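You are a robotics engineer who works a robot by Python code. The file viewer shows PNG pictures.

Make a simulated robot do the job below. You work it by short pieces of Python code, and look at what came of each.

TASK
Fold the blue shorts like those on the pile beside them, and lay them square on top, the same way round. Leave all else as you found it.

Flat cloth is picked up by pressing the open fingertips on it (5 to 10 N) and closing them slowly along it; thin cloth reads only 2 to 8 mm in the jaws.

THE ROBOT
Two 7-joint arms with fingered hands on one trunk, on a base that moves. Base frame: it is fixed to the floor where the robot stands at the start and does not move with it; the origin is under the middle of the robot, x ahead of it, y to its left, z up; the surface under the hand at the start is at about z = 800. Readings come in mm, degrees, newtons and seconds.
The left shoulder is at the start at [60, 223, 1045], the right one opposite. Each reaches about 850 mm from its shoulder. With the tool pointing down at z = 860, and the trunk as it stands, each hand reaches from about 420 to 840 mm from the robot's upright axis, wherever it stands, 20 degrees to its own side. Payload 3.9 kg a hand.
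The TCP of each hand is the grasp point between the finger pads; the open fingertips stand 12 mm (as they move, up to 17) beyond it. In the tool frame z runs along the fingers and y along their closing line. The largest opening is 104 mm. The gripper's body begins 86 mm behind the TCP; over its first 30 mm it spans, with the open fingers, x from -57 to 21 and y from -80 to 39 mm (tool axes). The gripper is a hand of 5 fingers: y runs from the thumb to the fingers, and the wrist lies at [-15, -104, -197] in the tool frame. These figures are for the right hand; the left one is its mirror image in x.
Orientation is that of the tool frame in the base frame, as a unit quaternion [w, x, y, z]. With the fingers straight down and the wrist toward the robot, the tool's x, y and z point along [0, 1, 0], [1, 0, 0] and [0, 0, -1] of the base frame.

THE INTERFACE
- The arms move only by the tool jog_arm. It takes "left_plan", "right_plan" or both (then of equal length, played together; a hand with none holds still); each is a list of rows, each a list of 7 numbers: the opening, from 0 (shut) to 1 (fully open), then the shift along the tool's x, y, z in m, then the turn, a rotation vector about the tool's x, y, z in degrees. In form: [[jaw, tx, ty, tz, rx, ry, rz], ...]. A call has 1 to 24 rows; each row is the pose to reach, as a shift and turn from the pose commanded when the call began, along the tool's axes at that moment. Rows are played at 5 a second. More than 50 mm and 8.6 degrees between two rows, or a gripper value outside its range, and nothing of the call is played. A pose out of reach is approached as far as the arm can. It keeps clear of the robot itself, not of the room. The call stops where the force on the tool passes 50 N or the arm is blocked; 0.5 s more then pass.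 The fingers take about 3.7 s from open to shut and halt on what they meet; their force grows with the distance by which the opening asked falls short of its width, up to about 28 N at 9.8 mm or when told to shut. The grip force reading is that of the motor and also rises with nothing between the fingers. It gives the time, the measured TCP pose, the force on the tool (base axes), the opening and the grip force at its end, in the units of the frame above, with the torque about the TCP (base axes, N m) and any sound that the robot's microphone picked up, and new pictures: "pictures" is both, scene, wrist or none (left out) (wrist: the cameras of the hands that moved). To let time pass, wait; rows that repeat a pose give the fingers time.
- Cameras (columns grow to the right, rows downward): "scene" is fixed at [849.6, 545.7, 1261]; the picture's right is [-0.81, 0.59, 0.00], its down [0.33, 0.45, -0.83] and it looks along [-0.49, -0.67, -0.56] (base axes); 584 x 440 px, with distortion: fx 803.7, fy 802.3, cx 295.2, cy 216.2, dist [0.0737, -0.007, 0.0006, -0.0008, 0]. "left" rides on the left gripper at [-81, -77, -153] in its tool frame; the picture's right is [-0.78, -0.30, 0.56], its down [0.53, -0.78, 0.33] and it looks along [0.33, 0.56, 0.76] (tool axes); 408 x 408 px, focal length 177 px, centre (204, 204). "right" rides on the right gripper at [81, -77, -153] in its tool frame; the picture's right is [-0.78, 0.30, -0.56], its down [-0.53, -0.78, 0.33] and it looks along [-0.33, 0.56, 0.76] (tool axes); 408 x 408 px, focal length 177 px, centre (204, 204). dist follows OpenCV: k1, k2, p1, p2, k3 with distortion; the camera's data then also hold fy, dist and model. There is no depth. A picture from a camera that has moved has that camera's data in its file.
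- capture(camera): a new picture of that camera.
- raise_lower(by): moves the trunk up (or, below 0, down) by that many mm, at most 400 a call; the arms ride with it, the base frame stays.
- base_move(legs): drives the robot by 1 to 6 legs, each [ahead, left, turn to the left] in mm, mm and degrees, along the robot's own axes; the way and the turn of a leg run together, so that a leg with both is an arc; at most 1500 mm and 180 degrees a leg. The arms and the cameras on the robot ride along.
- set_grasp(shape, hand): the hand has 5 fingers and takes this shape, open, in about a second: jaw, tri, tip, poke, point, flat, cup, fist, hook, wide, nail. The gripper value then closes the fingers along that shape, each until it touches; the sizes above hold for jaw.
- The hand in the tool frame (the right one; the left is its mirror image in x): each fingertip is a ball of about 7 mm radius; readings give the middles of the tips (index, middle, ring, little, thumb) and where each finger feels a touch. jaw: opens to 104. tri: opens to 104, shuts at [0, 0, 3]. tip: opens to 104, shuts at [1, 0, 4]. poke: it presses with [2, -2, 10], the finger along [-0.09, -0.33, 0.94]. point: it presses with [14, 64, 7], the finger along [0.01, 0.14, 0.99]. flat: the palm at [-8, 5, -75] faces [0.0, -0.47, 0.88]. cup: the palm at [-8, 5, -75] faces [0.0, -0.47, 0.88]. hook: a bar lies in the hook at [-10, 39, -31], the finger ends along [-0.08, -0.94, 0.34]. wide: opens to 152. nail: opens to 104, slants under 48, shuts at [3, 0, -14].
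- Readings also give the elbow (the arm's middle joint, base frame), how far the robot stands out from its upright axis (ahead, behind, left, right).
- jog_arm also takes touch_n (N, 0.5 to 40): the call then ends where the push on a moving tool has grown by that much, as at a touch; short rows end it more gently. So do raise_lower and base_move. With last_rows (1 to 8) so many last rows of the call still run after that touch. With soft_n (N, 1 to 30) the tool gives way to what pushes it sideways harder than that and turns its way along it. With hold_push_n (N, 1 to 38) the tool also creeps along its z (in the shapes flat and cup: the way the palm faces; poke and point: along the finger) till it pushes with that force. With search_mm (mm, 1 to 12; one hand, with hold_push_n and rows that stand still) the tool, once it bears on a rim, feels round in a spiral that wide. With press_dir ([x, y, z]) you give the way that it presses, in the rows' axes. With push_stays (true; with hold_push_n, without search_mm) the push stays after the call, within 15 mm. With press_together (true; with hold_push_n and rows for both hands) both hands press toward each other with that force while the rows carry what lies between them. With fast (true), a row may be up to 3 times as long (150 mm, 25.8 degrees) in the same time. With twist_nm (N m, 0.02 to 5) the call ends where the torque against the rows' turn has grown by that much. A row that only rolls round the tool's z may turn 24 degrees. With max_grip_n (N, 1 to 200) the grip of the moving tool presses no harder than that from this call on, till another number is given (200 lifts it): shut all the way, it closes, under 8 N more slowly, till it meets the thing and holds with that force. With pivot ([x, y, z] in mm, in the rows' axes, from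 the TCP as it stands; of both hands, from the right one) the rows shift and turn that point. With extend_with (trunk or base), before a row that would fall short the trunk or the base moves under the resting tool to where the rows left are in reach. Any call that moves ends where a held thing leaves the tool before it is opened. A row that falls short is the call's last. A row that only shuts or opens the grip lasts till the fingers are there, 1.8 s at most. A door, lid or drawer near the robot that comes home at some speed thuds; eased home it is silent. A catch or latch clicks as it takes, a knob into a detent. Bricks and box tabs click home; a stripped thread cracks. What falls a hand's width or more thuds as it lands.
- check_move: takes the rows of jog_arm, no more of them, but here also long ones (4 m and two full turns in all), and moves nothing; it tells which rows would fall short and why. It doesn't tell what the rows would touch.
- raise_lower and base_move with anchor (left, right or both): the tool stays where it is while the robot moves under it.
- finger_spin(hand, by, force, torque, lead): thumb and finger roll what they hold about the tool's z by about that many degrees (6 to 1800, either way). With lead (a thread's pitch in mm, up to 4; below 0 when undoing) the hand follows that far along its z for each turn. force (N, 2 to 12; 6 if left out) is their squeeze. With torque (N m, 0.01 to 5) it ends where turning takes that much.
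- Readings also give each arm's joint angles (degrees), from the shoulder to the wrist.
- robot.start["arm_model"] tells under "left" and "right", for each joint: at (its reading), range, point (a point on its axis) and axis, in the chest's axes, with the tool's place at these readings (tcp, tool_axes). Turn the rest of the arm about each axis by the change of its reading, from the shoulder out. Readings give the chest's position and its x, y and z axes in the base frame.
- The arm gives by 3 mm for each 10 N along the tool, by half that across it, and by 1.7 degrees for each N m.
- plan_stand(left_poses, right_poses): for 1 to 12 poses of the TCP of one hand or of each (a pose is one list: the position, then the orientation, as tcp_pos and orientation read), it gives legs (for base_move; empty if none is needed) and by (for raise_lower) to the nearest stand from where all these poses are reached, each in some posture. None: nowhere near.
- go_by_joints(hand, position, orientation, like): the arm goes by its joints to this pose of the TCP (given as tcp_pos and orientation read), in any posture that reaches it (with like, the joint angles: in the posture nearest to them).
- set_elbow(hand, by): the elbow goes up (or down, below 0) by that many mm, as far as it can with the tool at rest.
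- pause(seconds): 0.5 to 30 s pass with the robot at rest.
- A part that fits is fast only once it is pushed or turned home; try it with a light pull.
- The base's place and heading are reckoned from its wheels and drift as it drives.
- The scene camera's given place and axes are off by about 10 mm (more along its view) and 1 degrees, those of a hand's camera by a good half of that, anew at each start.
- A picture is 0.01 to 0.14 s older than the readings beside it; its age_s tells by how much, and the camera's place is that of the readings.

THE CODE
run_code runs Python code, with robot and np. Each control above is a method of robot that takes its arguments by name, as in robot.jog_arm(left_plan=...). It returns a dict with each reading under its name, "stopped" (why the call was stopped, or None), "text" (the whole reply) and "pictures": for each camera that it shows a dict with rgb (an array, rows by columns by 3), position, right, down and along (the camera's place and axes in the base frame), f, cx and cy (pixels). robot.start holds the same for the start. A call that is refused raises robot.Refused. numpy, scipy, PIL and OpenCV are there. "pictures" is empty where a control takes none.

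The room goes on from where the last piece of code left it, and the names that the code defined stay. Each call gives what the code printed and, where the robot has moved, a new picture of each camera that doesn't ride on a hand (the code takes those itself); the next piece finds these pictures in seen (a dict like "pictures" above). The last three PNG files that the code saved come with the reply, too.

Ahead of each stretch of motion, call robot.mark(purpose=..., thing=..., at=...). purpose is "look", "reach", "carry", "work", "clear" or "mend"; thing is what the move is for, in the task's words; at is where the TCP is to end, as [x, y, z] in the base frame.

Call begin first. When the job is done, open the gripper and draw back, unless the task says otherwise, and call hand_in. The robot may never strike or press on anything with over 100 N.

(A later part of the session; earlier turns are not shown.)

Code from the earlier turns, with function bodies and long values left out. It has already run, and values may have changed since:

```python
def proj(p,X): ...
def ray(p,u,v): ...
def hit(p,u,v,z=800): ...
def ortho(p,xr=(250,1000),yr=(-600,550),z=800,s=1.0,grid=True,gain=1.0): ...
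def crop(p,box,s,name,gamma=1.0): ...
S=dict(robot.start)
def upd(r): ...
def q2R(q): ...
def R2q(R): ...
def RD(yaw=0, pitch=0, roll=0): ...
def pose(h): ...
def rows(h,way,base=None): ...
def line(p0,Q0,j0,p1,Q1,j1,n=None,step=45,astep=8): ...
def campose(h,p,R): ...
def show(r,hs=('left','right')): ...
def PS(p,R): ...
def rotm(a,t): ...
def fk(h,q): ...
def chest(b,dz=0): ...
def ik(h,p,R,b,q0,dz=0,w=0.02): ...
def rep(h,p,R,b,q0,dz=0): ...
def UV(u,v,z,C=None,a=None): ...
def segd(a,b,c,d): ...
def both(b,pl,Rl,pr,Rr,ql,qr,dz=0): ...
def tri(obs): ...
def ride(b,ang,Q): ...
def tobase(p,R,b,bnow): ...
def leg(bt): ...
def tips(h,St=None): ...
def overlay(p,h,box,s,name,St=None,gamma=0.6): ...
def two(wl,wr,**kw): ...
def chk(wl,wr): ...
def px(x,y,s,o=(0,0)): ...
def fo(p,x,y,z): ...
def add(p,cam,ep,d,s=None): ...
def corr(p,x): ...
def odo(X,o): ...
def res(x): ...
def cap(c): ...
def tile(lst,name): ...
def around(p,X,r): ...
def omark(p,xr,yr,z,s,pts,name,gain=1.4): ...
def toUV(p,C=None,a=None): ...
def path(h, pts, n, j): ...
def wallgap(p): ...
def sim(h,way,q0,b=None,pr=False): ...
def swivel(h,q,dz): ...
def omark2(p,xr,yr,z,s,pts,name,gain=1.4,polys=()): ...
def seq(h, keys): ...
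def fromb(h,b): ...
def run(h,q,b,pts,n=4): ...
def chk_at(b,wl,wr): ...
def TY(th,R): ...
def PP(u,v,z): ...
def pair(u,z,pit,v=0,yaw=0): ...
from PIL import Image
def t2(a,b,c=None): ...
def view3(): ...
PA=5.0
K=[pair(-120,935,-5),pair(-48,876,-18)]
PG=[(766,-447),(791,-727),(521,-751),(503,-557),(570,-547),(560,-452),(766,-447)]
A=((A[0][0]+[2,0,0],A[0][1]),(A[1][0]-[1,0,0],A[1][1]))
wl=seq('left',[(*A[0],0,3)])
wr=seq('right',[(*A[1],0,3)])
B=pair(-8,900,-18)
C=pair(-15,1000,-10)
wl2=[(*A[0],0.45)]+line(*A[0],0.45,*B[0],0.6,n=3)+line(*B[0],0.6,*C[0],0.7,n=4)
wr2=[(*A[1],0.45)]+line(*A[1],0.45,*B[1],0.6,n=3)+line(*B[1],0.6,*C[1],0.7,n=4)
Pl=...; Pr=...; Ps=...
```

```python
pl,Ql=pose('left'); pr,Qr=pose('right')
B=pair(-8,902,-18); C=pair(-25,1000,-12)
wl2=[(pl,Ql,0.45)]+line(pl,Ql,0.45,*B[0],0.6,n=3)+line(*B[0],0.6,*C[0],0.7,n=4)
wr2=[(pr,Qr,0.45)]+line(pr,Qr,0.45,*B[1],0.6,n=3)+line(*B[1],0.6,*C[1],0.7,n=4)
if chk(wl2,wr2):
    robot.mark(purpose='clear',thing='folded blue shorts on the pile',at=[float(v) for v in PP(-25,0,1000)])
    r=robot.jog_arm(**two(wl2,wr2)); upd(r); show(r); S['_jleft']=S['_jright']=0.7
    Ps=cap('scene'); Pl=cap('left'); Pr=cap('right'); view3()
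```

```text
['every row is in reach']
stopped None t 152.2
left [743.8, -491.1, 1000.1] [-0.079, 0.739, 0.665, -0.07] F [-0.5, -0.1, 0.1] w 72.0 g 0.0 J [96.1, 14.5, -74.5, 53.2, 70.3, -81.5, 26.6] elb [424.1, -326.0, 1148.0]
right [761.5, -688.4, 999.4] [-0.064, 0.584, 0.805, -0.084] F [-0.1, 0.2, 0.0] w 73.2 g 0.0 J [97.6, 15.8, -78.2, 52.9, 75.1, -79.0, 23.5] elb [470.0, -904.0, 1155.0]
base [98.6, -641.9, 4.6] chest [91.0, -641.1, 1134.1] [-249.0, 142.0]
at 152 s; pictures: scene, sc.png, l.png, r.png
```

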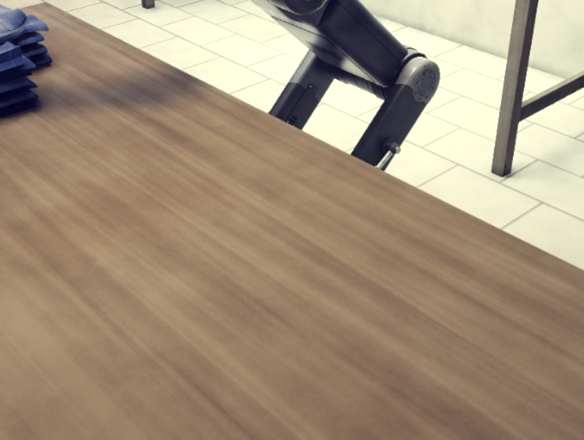

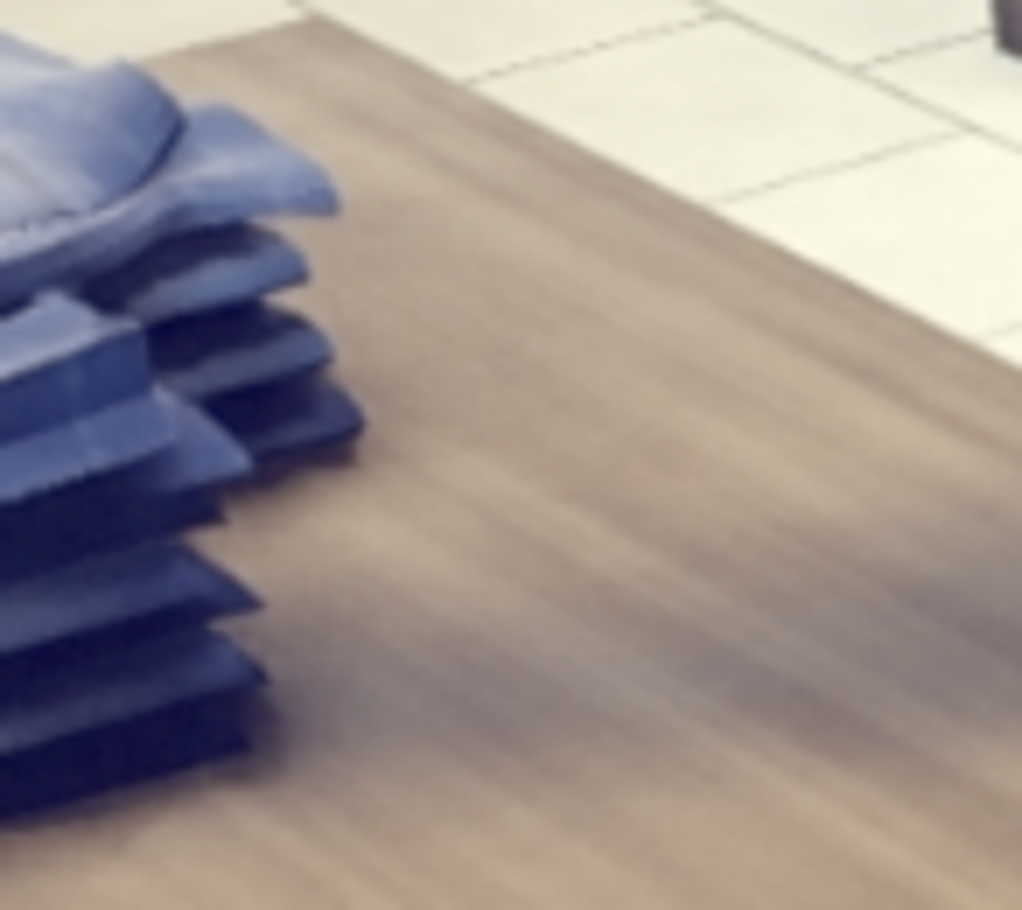

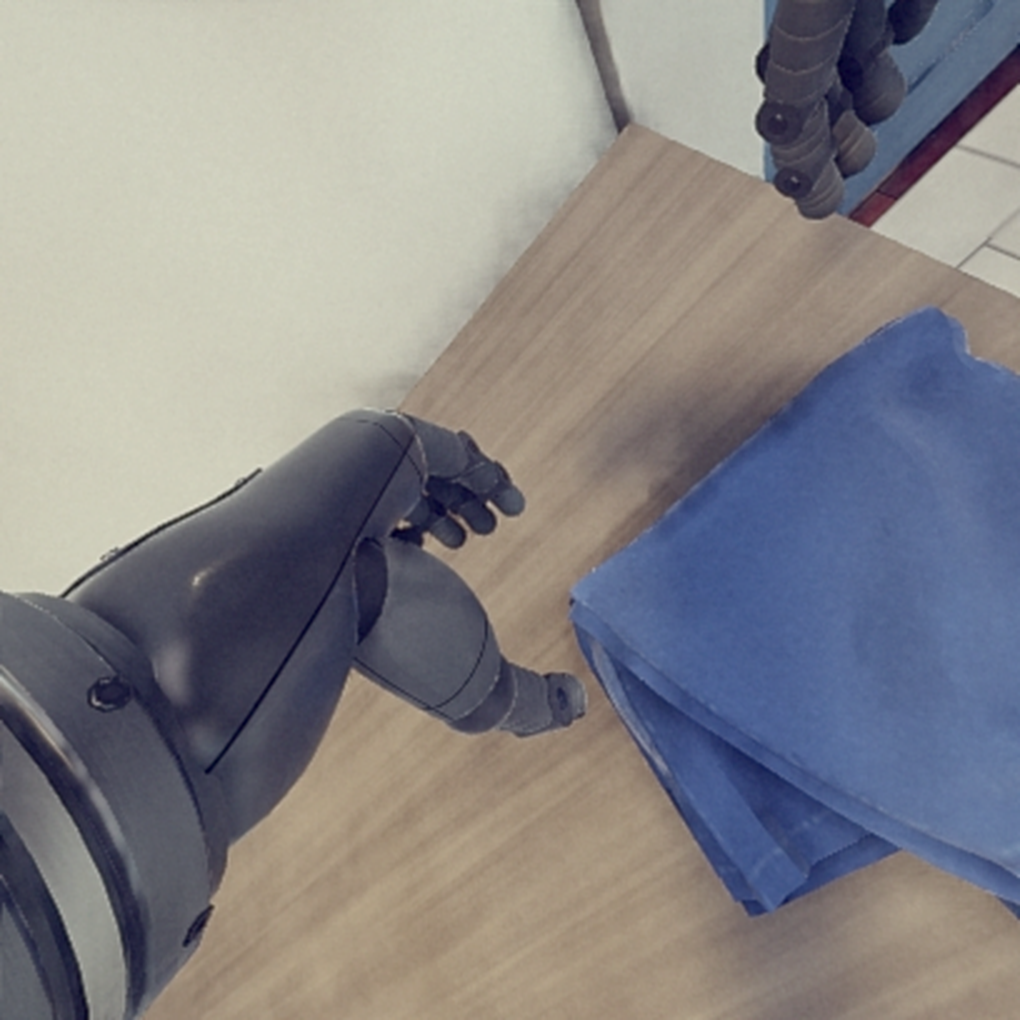

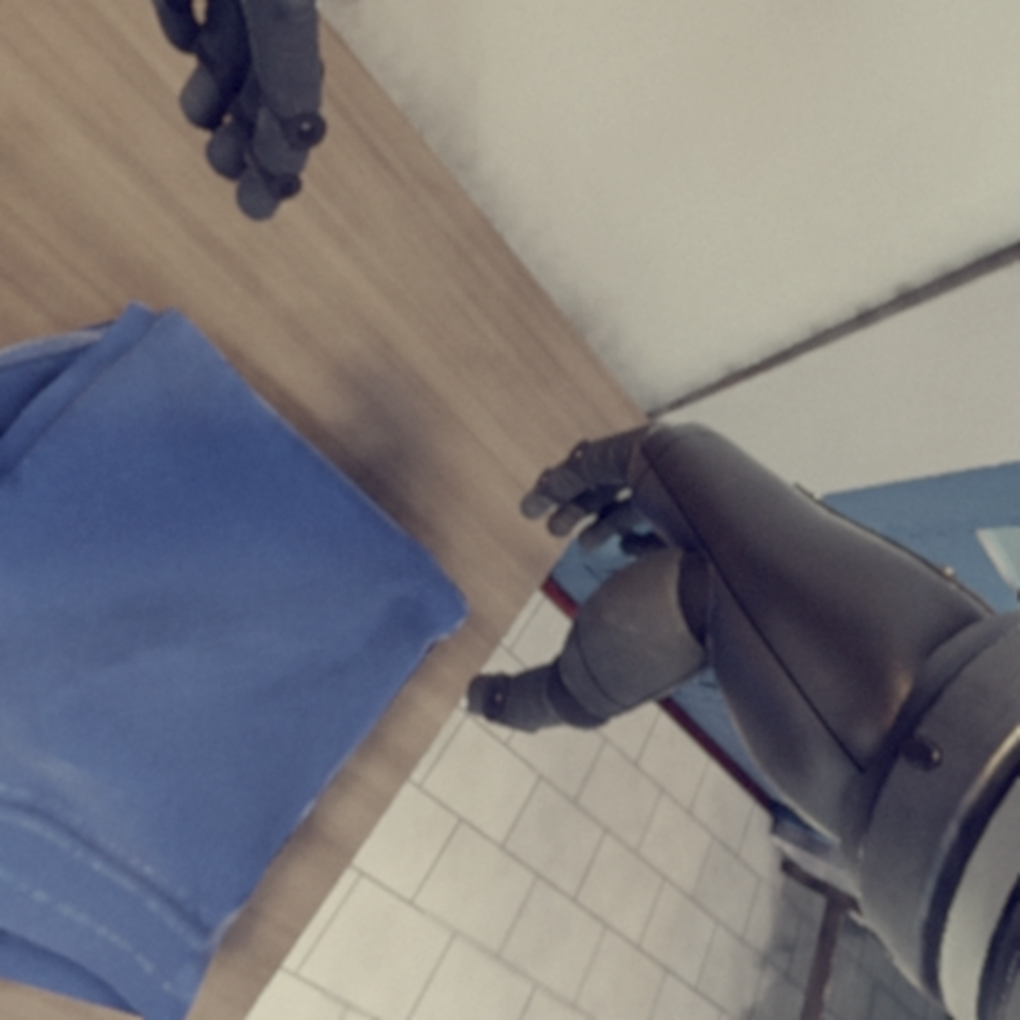

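```python
omark2(Pl,(450,860),(-800,-380),855,2.3,[],'l.png',gain=1.3,polys=[PG])
omark2(Pr,(450,860),(-800,-380),855,2.3,[],'r.png',gain=1.3,polys=[PG])
def t3(a,b,s=2.5):
    obs=[(Pl,px(*a,s)),(Pr,px(*b,s))]
    X=tri(obs); print(np.round(X),[np.round(proj(p,X)[0]-uv,1) for p,uv in obs]); return X
t3((571,592),(175,310)); t3((571,612),(134,303)); t3((935,307),(466,606)); t3((968,352),(432,640))
```

```text
[ 758. -470.  883.] [array([-0.1, -0.2]), array([-0.3,  0.1])]
[ 743. -469.  900.] [array([0.4, 0.6]), array([ 0.9, -0.4])]
[ 760. -700.  917.] [array([-0.9, -1.4]), array([-1.1,  0.7])]
[ 739. -710.  883.] [array([-0.3, -0.4]), array([-0.3,  0.3])]
at 152 s; pictures: l.png, r.png
```

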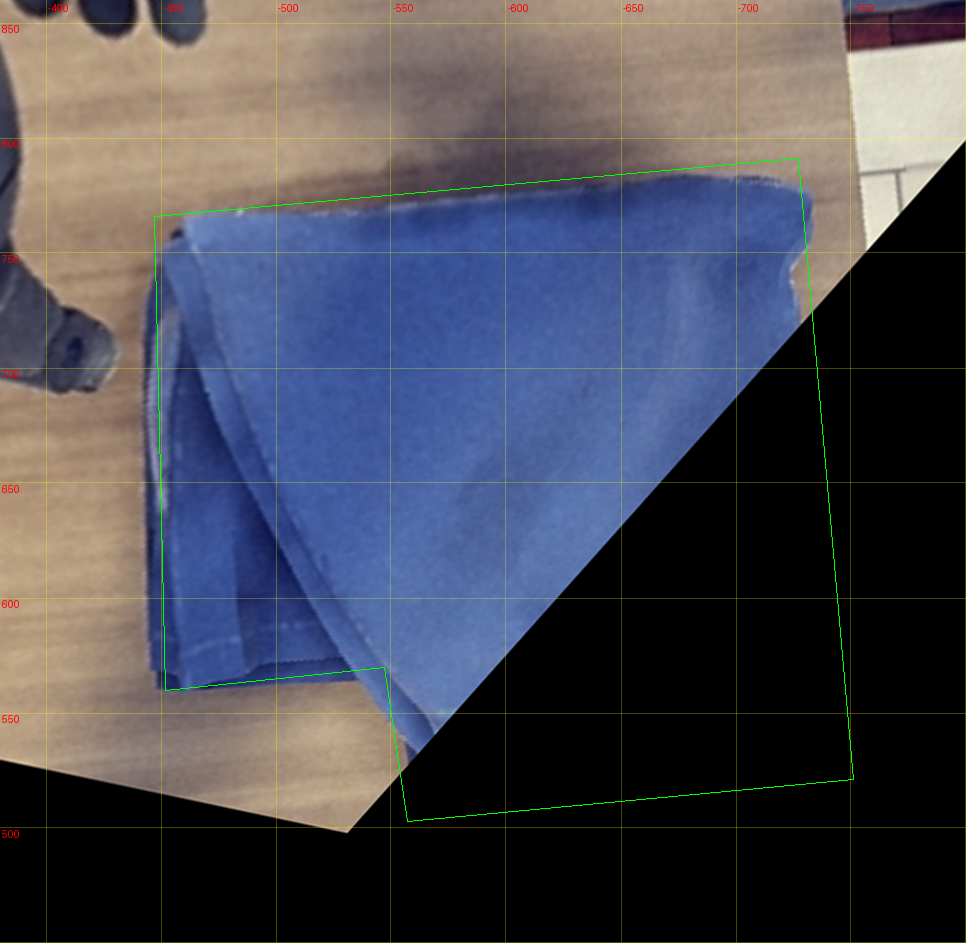

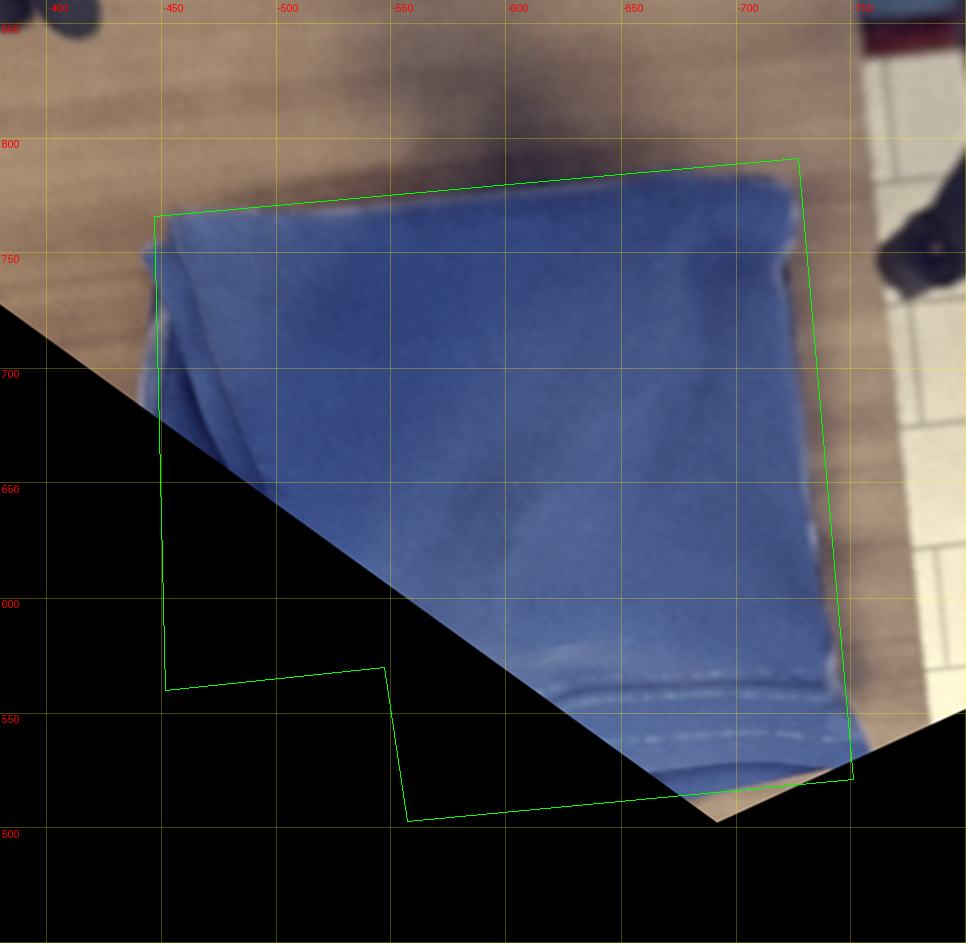

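```python
def cc(p,box,s,name):
    a=p['rgb'][box[1]:box[3],box[0]:box[2]].astype(float)
    a=np.clip((a-20)/(170-20),0,1)**0.8*255
    im=Image.fromarray(a.astype('u1')); im.resize((im.width*s,im.height*s),Image.BICUBIC).save(name)
cc(Pl,(215,110,408,380),4,'l.png'); cc(Pr,(0,110,200,408),4,'r.png')
print(np.round(Pl['position']),np.round(Pr['position']))
```

```text
[ 694. -564. 1166.] [ 689. -621. 1166.]
at 152 s; pictures: l.png, r.png
```

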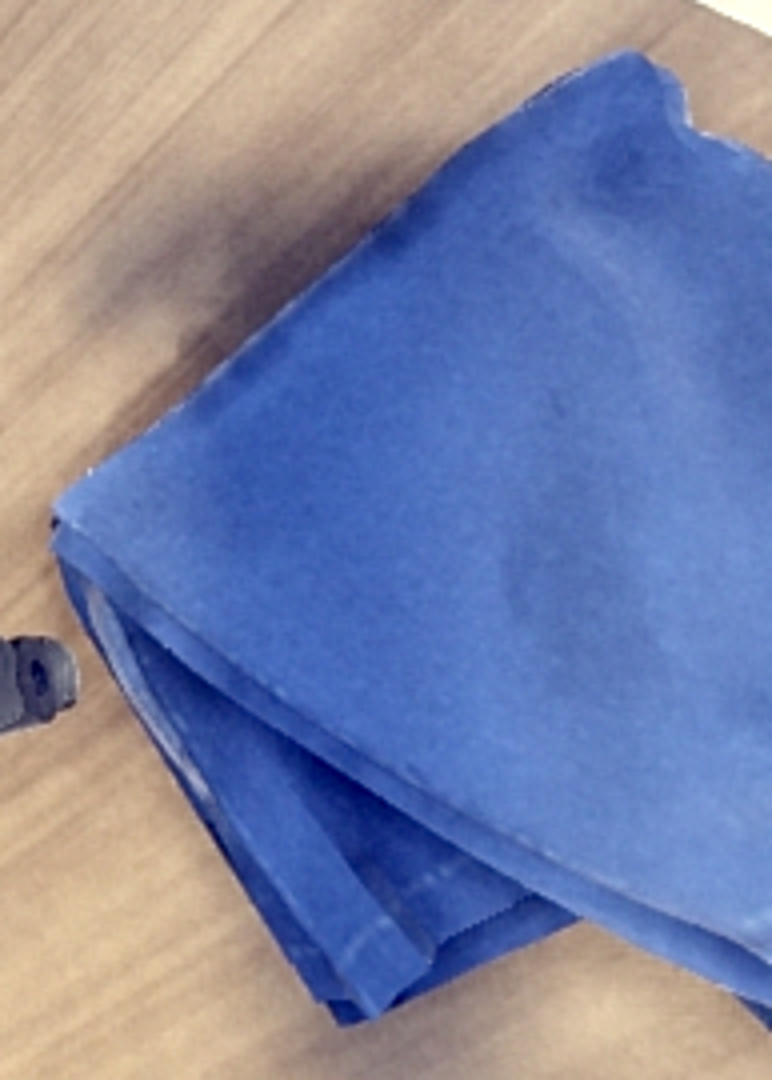

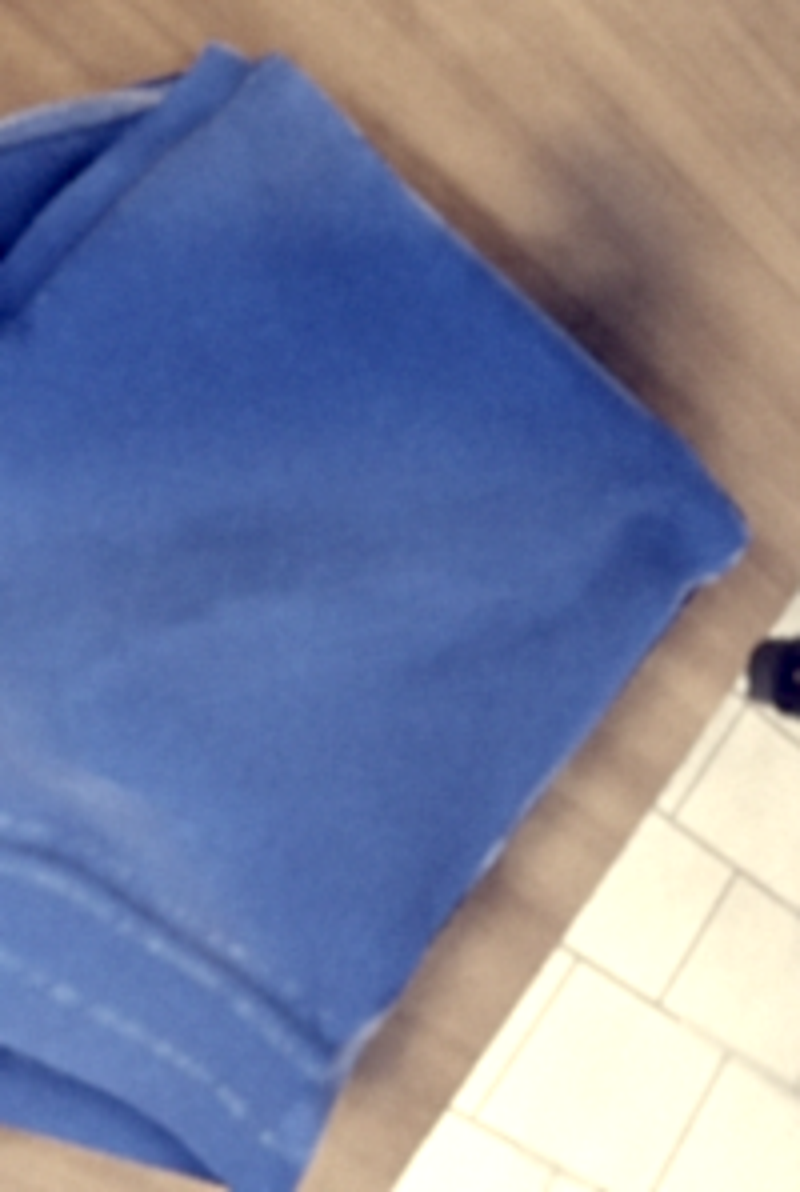

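```python
print(np.round(np.array(S['left_fingertips'])),np.round(np.array(S['right_fingertips'])))
Rl=RD(PA-11,-12); Rr=RD(PA+13,-12)
def at(h,R,P):  # TCP pose that puts the middle fingertip's centre at P
    return np.array(P,float)-R.apply(np.array(S[h+'_fingertips'][1]))
L1=at('left',Rl,PP(-24,108,912)); L2=at('left',Rl,PP(-17,109,849))
R1=at('right',Rr,PP(-32,-110,912)); R2=at('right',Rr,PP(-21,-112,849))
print(np.round(L1),np.round(L2),np.round(R1),np.round(R2))
wl=seq('left',[(L1,Rl,0.7,3)]); wr=seq('right',[(R1,Rr,0.7,3)])
wl2=line(L1,Rl,0.7,L2,Rl,0.7,n=8); wr2=line(R1,Rr,0.7,R2,Rr,0.7,n=8)
if chk(wl+wl2,wr+wr2):
    robot.mark(purpose='reach',thing='turned-up fold corners of the blue shorts',at=[float(v) for v in (L1+R1)/2])
    r=robot.jog_arm(**two(wl,wr)); upd(r); show(r)
    Pl0,Pr0=Pl,Pr
    Pl=cap('left'); Pr=cap('right')
    Image.fromarray((255*(Pl['rgb']/255.)**.75).astype('u1')).resize((1020,1020),Image.LANCZOS).save('l.png')
    Image.fromarray((255*(Pr['rgb']/255.)**.75).astype('u1')).resize((1020,1020),Image.LANCZOS).save('r.png')
```

```text
[[ -6.  43.   3.]
 [ 12.  42.   4.]
 [ 28.  45.  -1.]
 [ 43.  46. -13.]
 [ -0. -44.   3.]] [[  7.  43.   4.]
 [-11.  43.   5.]
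 [-28.  44.   0.]
 [-43.  45. -13.]
 [  0. -44.   3.]]
[ 703. -489.  925.] [ 710. -487.  862.] [ 714. -702.  926.] [ 725. -703.  863.]
['every row is in reach']
stopped None t 153.5
left [703.2, -488.7, 924.7] [-0.079, 0.739, 0.665, -0.07] F [-0.4, 0.0, 0.1] w 72.0 g 0.2 J [88.3, 23.1, -77.6, 71.5, 66.5, -77.6, 37.1] elb [406.0, -280.0, 1104.0]
right [713.8, -702.0, 925.7] [-0.06, 0.585, 0.805, -0.084] F [0.0, 0.4, 0.0] w 73.2 g 0.0 J [90.5, 26.2, -81.7, 74.4, 70.3, -74.7, 35.7] elb [457.0, -962.0, 1115.0]
base [98.7, -641.9, 4.6] chest [90.7, -641.1, 1134.2] [-249.0, 142.0]
at 153 s; pictures: scene, l.png, r.png
```

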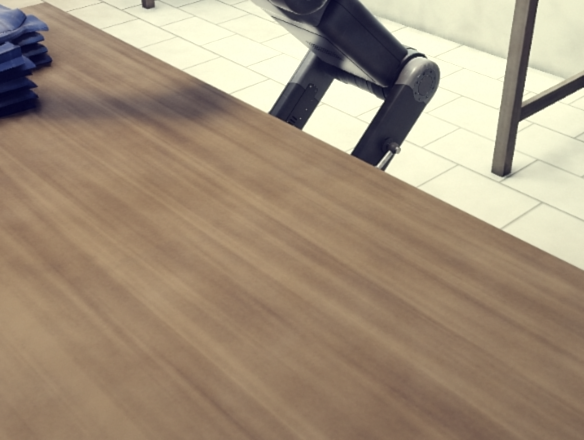

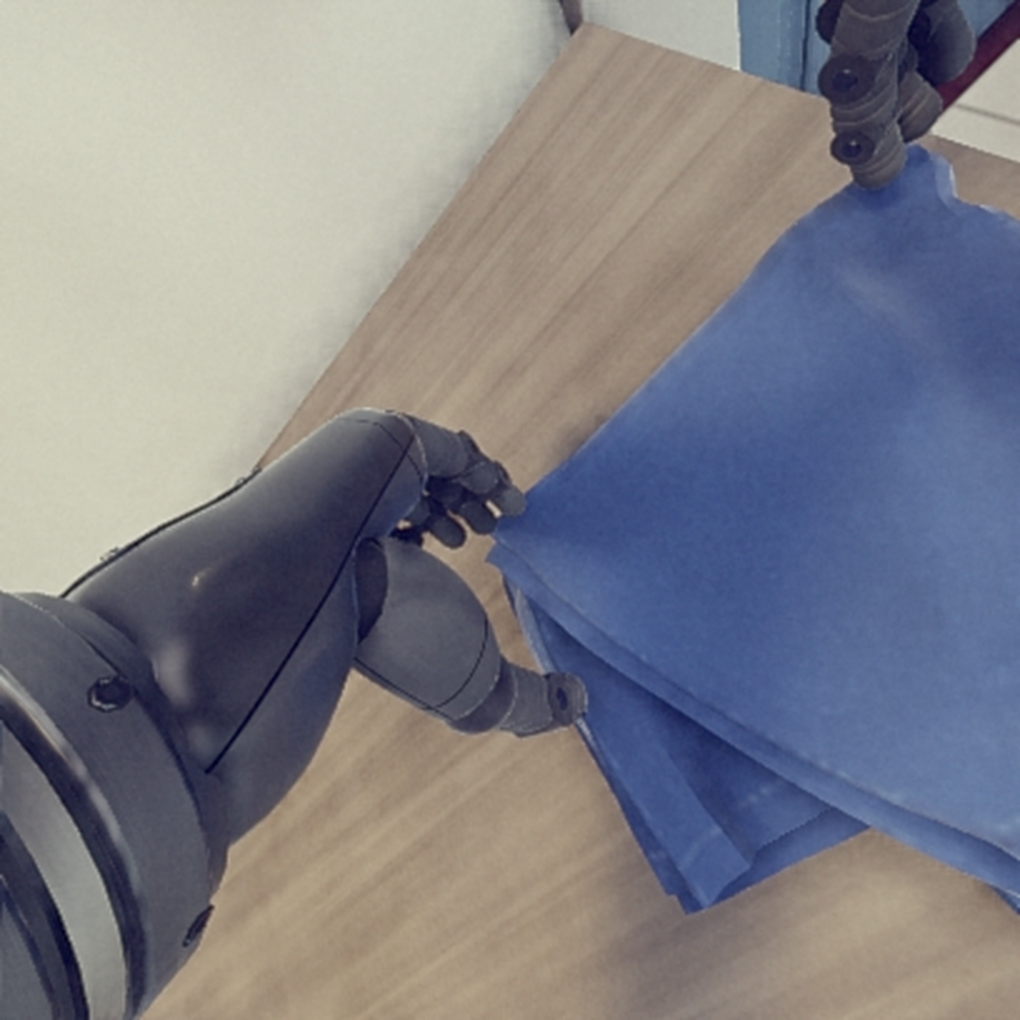

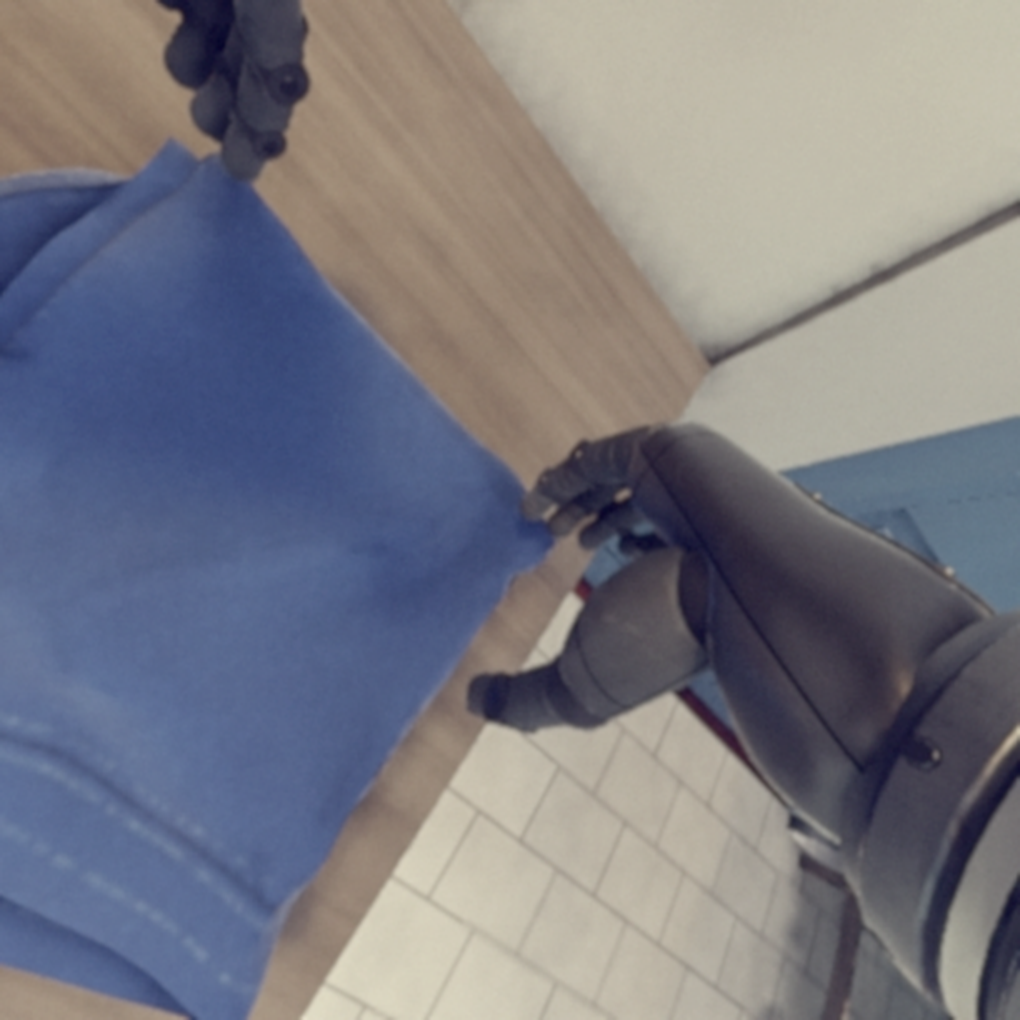

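```python
def t4(obs,s=2.5):
    obs=[(p,px(*a,s)) for p,a in obs]
    X=tri(obs); print(np.round(X),[np.round(proj(p,X)[0]-uv,1).tolist() for p,uv in obs]); return X
print('inner left corner'); t4([(Pl0,(570,612)),(Pl,(487,558)),(Pr0,(134,303)),(Pr,(171,138))])
print('right corner'); t4([(Pl0,(935,307)),(Pl,(917,144))]); t4([(Pl0,(963,325)),(Pl,(952,165)),(Pr0,(463,622)),(Pr,(548,555))])
print('notch'); t4([(Pl0,(968,352)),(Pl,(955,200)),(Pr0,(432,640)),(Pr,(512,575))])
print('hem up'); t4([(Pl0,(808,872)),(Pl,(753,862))]); t4([(Pl0,(772,906)),(Pl,(712,903))])
print('waist R'); t4([(Pr0,(205,948)),(Pr,(265,925))])
# nose line height: match silhouettes from the two heights
def sil(p,pts,z): return np.array([hit(p,*px(*a,2.5),z) for a in pts])
a0=[(600,565),(650,527),(700,483),(750,440),(800,395),(850,350),(900,318)]; a1=[(540,485),(600,432),(650,383),(700,330),(750,275),(800,220),(840,192)]
for z in (860,870,880,890,900):
    A0_=sil(Pl0,a0,z); A1_=sil(Pl,a1,z); ys=np.array([-520,-560,-600,-640,-670])
    print(z,np.round(np.interp(-ys,-A0_[:,1],A0_[:,0])),np.round(np.interp(-ys,-A1_[:,1],A1_[:,0])))
print(np.round(tips('left')),np.round(tips('right')))
```

```text
inner left corner
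[ 745. -459.  880.] [[0.0, 2.2], [-1.0, -0.1], [0.6, 1.2], [3.5, 1.0]]
right corner
[ 768. -722.  875.] [[0.5, -0.2], [-0.6, 0.3]]
[ 754. -717.  884.] [[-3.2, -1.4], [-5.5, -4.8], [-3.4, 3.6], [-1.1, 1.7]]
notch
[ 741. -715.  870.] [[-1.1, 1.0], [-1.3, 0.6], [-0.4, 1.1], [1.4, -0.1]]
hem up
[ 573. -492.  866.] [[0.2, 0.8], [-0.1, -1.0]]
[ 561. -462.  854.] [[0.1, 0.4], [-0.1, -0.5]]
waist R
[ 553. -745.  845.] [[0.0, -0.6], [-0.0, 0.8]]
860 [767. 770. 773. 777. 780.] [768. 770. 774. 779. 784.]
870 [765. 767. 770. 774. 777.] [763. 764. 769. 774. 779.]
880 [762. 765. 768. 772. 775.] [758. 759. 764. 769. 774.]
890 [760. 762. 765. 769. 773.] [753. 754. 759. 764. 769.]
900 [757. 760. 763. 767. 770.] [748. 749. 754. 759. 762.]
[[ 744. -499.  913.]
 [ 745. -481.  911.]
 [ 750. -466.  916.]
 [ 755. -451.  928.]
 [ 660. -484.  931.]] [[ 751. -683.  913.]
 [ 756. -700.  912.]
 [ 763. -715.  917.]
 [ 771. -729.  929.]
 [ 672. -716.  932.]]
at 153 s; pictures: none, as the robot has not moved
```

```python
robot.mark(purpose='work',thing='pat the fold corners of the blue shorts flat',at=[float(v) for v in (L2+R2)/2])
pl,Ql=pose('left'); pr,Qr=pose('right')
wl2=line(pl,Ql,0.7,L2+[0,0,2],Rl,0.7,n=8); wr2=line(pr,Qr,0.7,R2+[0,0,2],Rr,0.7,n=8)
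r=robot.jog_arm(**two(wl2,wr2),touch_n=4.5); upd(r); show(r)
print(np.round(tips('left')),np.round(tips('right')))
Pl1,Pr1=Pl,Pr
Ps=cap('scene'); Pl=cap('left'); Pr=cap('right'); view3()
```

```text
stopped stopped in row 8 (right hand): the force on the tool changed by as much as was asked; the commanded pose now lies on the row's line, as far along as the tool got t 156.3
left [708.9, -487.7, 877.6] [-0.074, 0.739, 0.666, -0.068] F [-0.7, 0.3, 2.0] w 72.5 g 0.1 J [83.6, 22.6, -78.2, 69.6, 63.2, -72.7, 36.7] elb [404.0, -283.0, 1079.0]
right [722.7, -702.2, 879.7] [-0.059, 0.585, 0.805, -0.082] F [-0.5, -0.5, 3.4] w 73.0 g 0.0 J [86.0, 25.0, -82.3, 71.3, 67.3, -70.2, 34.6] elb [457.0, -956.0, 1091.0]
base [98.6, -641.9, 4.6] chest [90.1, -641.1, 1134.1] [-249.0, 142.0]
[[ 750. -498.  866.]
 [ 751. -480.  865.]
 [ 755. -465.  870.]
 [ 761. -450.  881.]
 [ 666. -483.  884.]] [[ 760. -683.  867.]
 [ 765. -700.  866.]
 [ 772. -715.  870.]
 [ 779. -730.  883.]
 [ 681. -716.  886.]]
at 156 s; pictures: scene, sc.png, l.png, r.png
```

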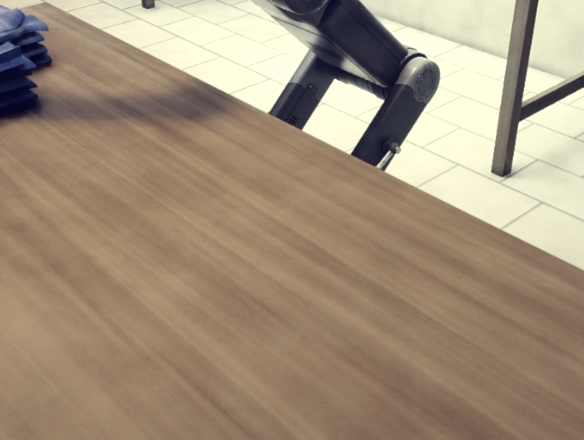

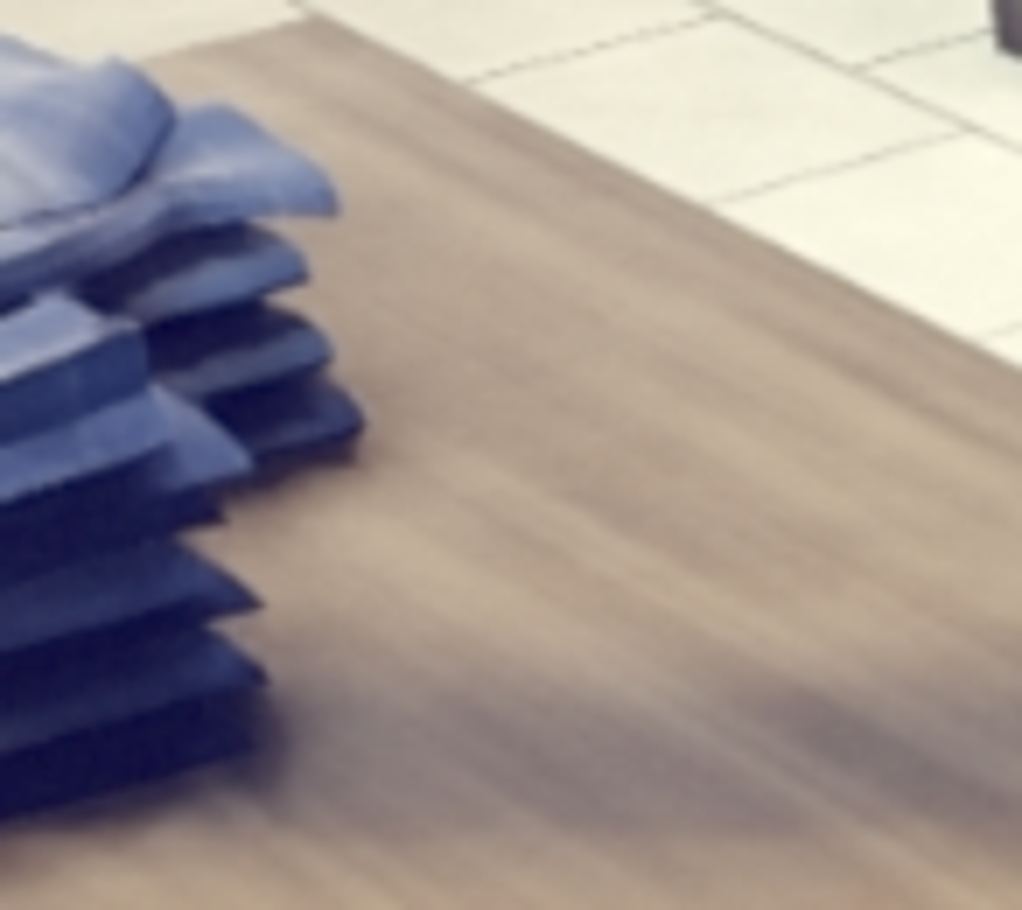

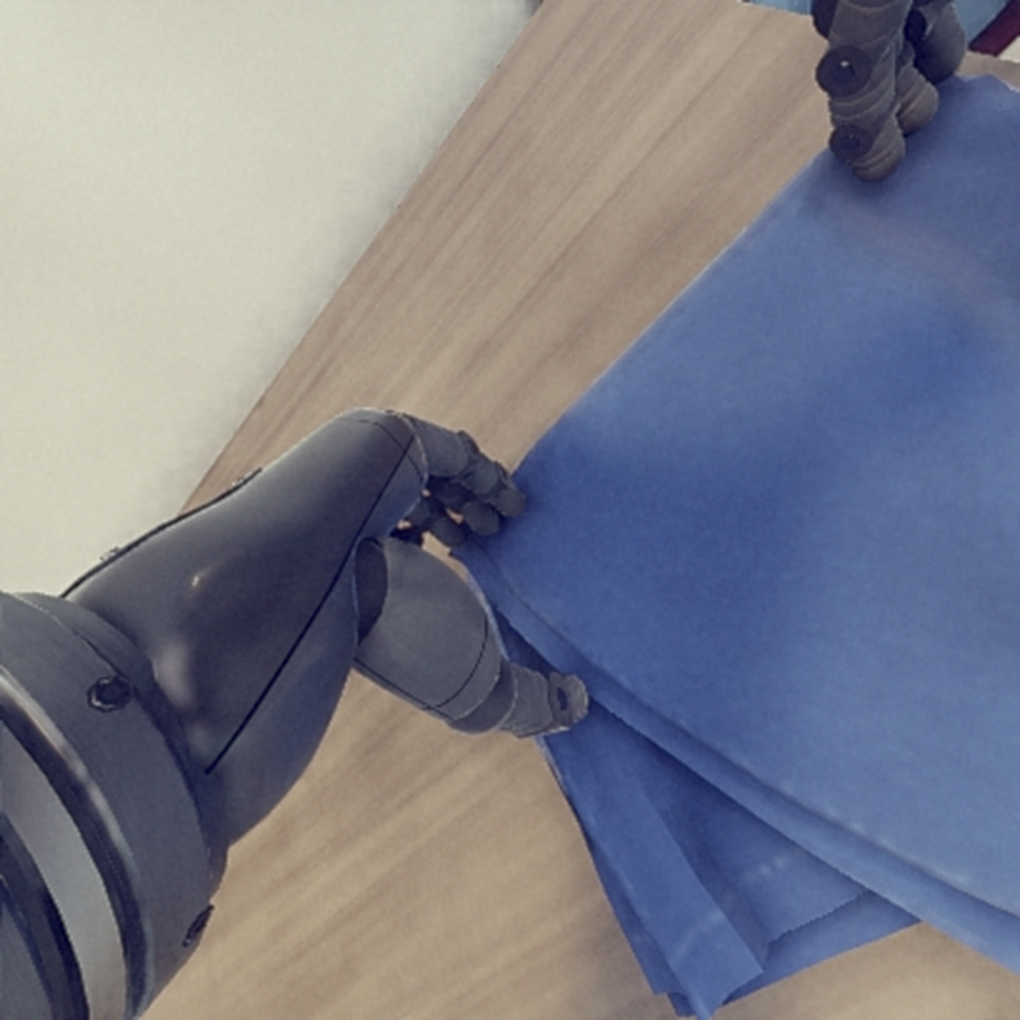

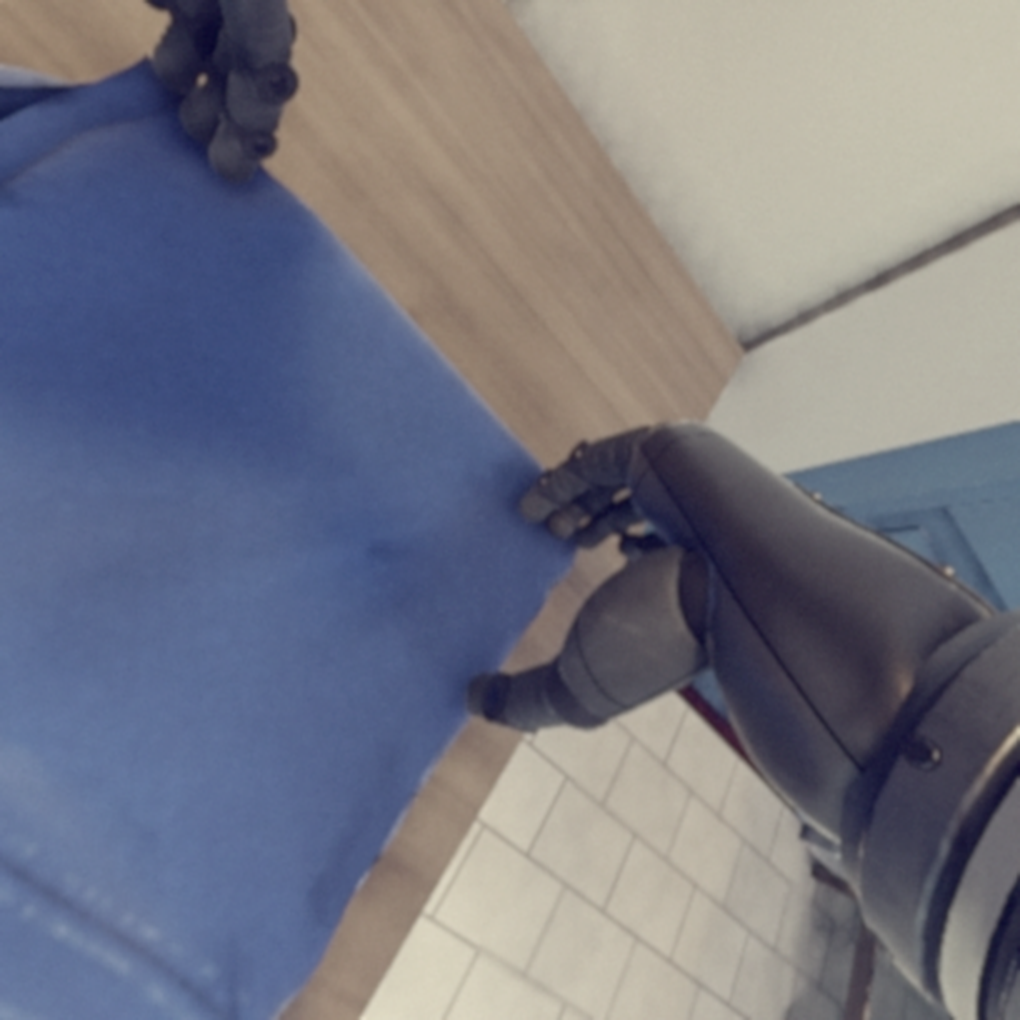

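```python
E1=((PP(-85,106,935),RD(PA-11,-9)),(PP(-80,-116,935),RD(PA+13,-9)))
E2=((PP(-250,135,1030),RD(PA-11,6)),(PP(-250,-150,1030),RD(PA+13,6)))
js=list(np.linspace(0.7,1.0,10))
wl=path('left',[E1[0],E2[0]],10,js); wr=path('right',[E1[1],E2[1]],10,js)
print([np.round(a[0]).tolist() for a in wl])
if chk(wl,wr):
    robot.mark(purpose='clear',thing='folded blue shorts on the pile',at=[float(v) for v in PP(-250,0,1030)])
    r=robot.jog_arm(**two(wl,wr)); upd(r); show(r); S['_jleft']=S['_jright']=1.0
    Ps=cap('scene'); Pl=cap('left'); Pr=cap('right'); view3()
```

```text
[[714.0, -489.0, 883.0], [716.0, -490.0, 891.0], [714.0, -490.0, 903.0], [703.0, -490.0, 917.0], [684.0, -489.0, 935.0], [656.0, -487.0, 955.0], [621.0, -484.0, 976.0], [583.0, -480.0, 997.0], [546.0, -477.0, 1016.0], [517.0, -474.0, 1030.0]]
['every row is in reach']
stopped None t 159.9
left [518.4, -473.3, 1030.7] [0.038, 0.743, 0.668, 0.034] F [0.1, 0.0, 0.0] w 97.0 g 0.1 J [92.6, 48.6, -69.3, 130.6, 61.7, -90.0, 66.9] elb [320.0, -164.0, 1133.0]
right [542.4, -757.2, 1030.5] [0.03, 0.589, 0.806, 0.038] F [-0.2, 0.3, 0.1] w 102.5 g 0.0 J [96.2, 54.3, -73.3, 130.8, 64.8, -83.7, 62.8] elb [372.0, -1097.0, 1145.0]
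base [98.6, -641.9, 4.6] chest [88.5, -641.2, 1134.5] [-249.0, 142.0]
at 161 s; pictures: scene, sc.png, l.png, r.png
```

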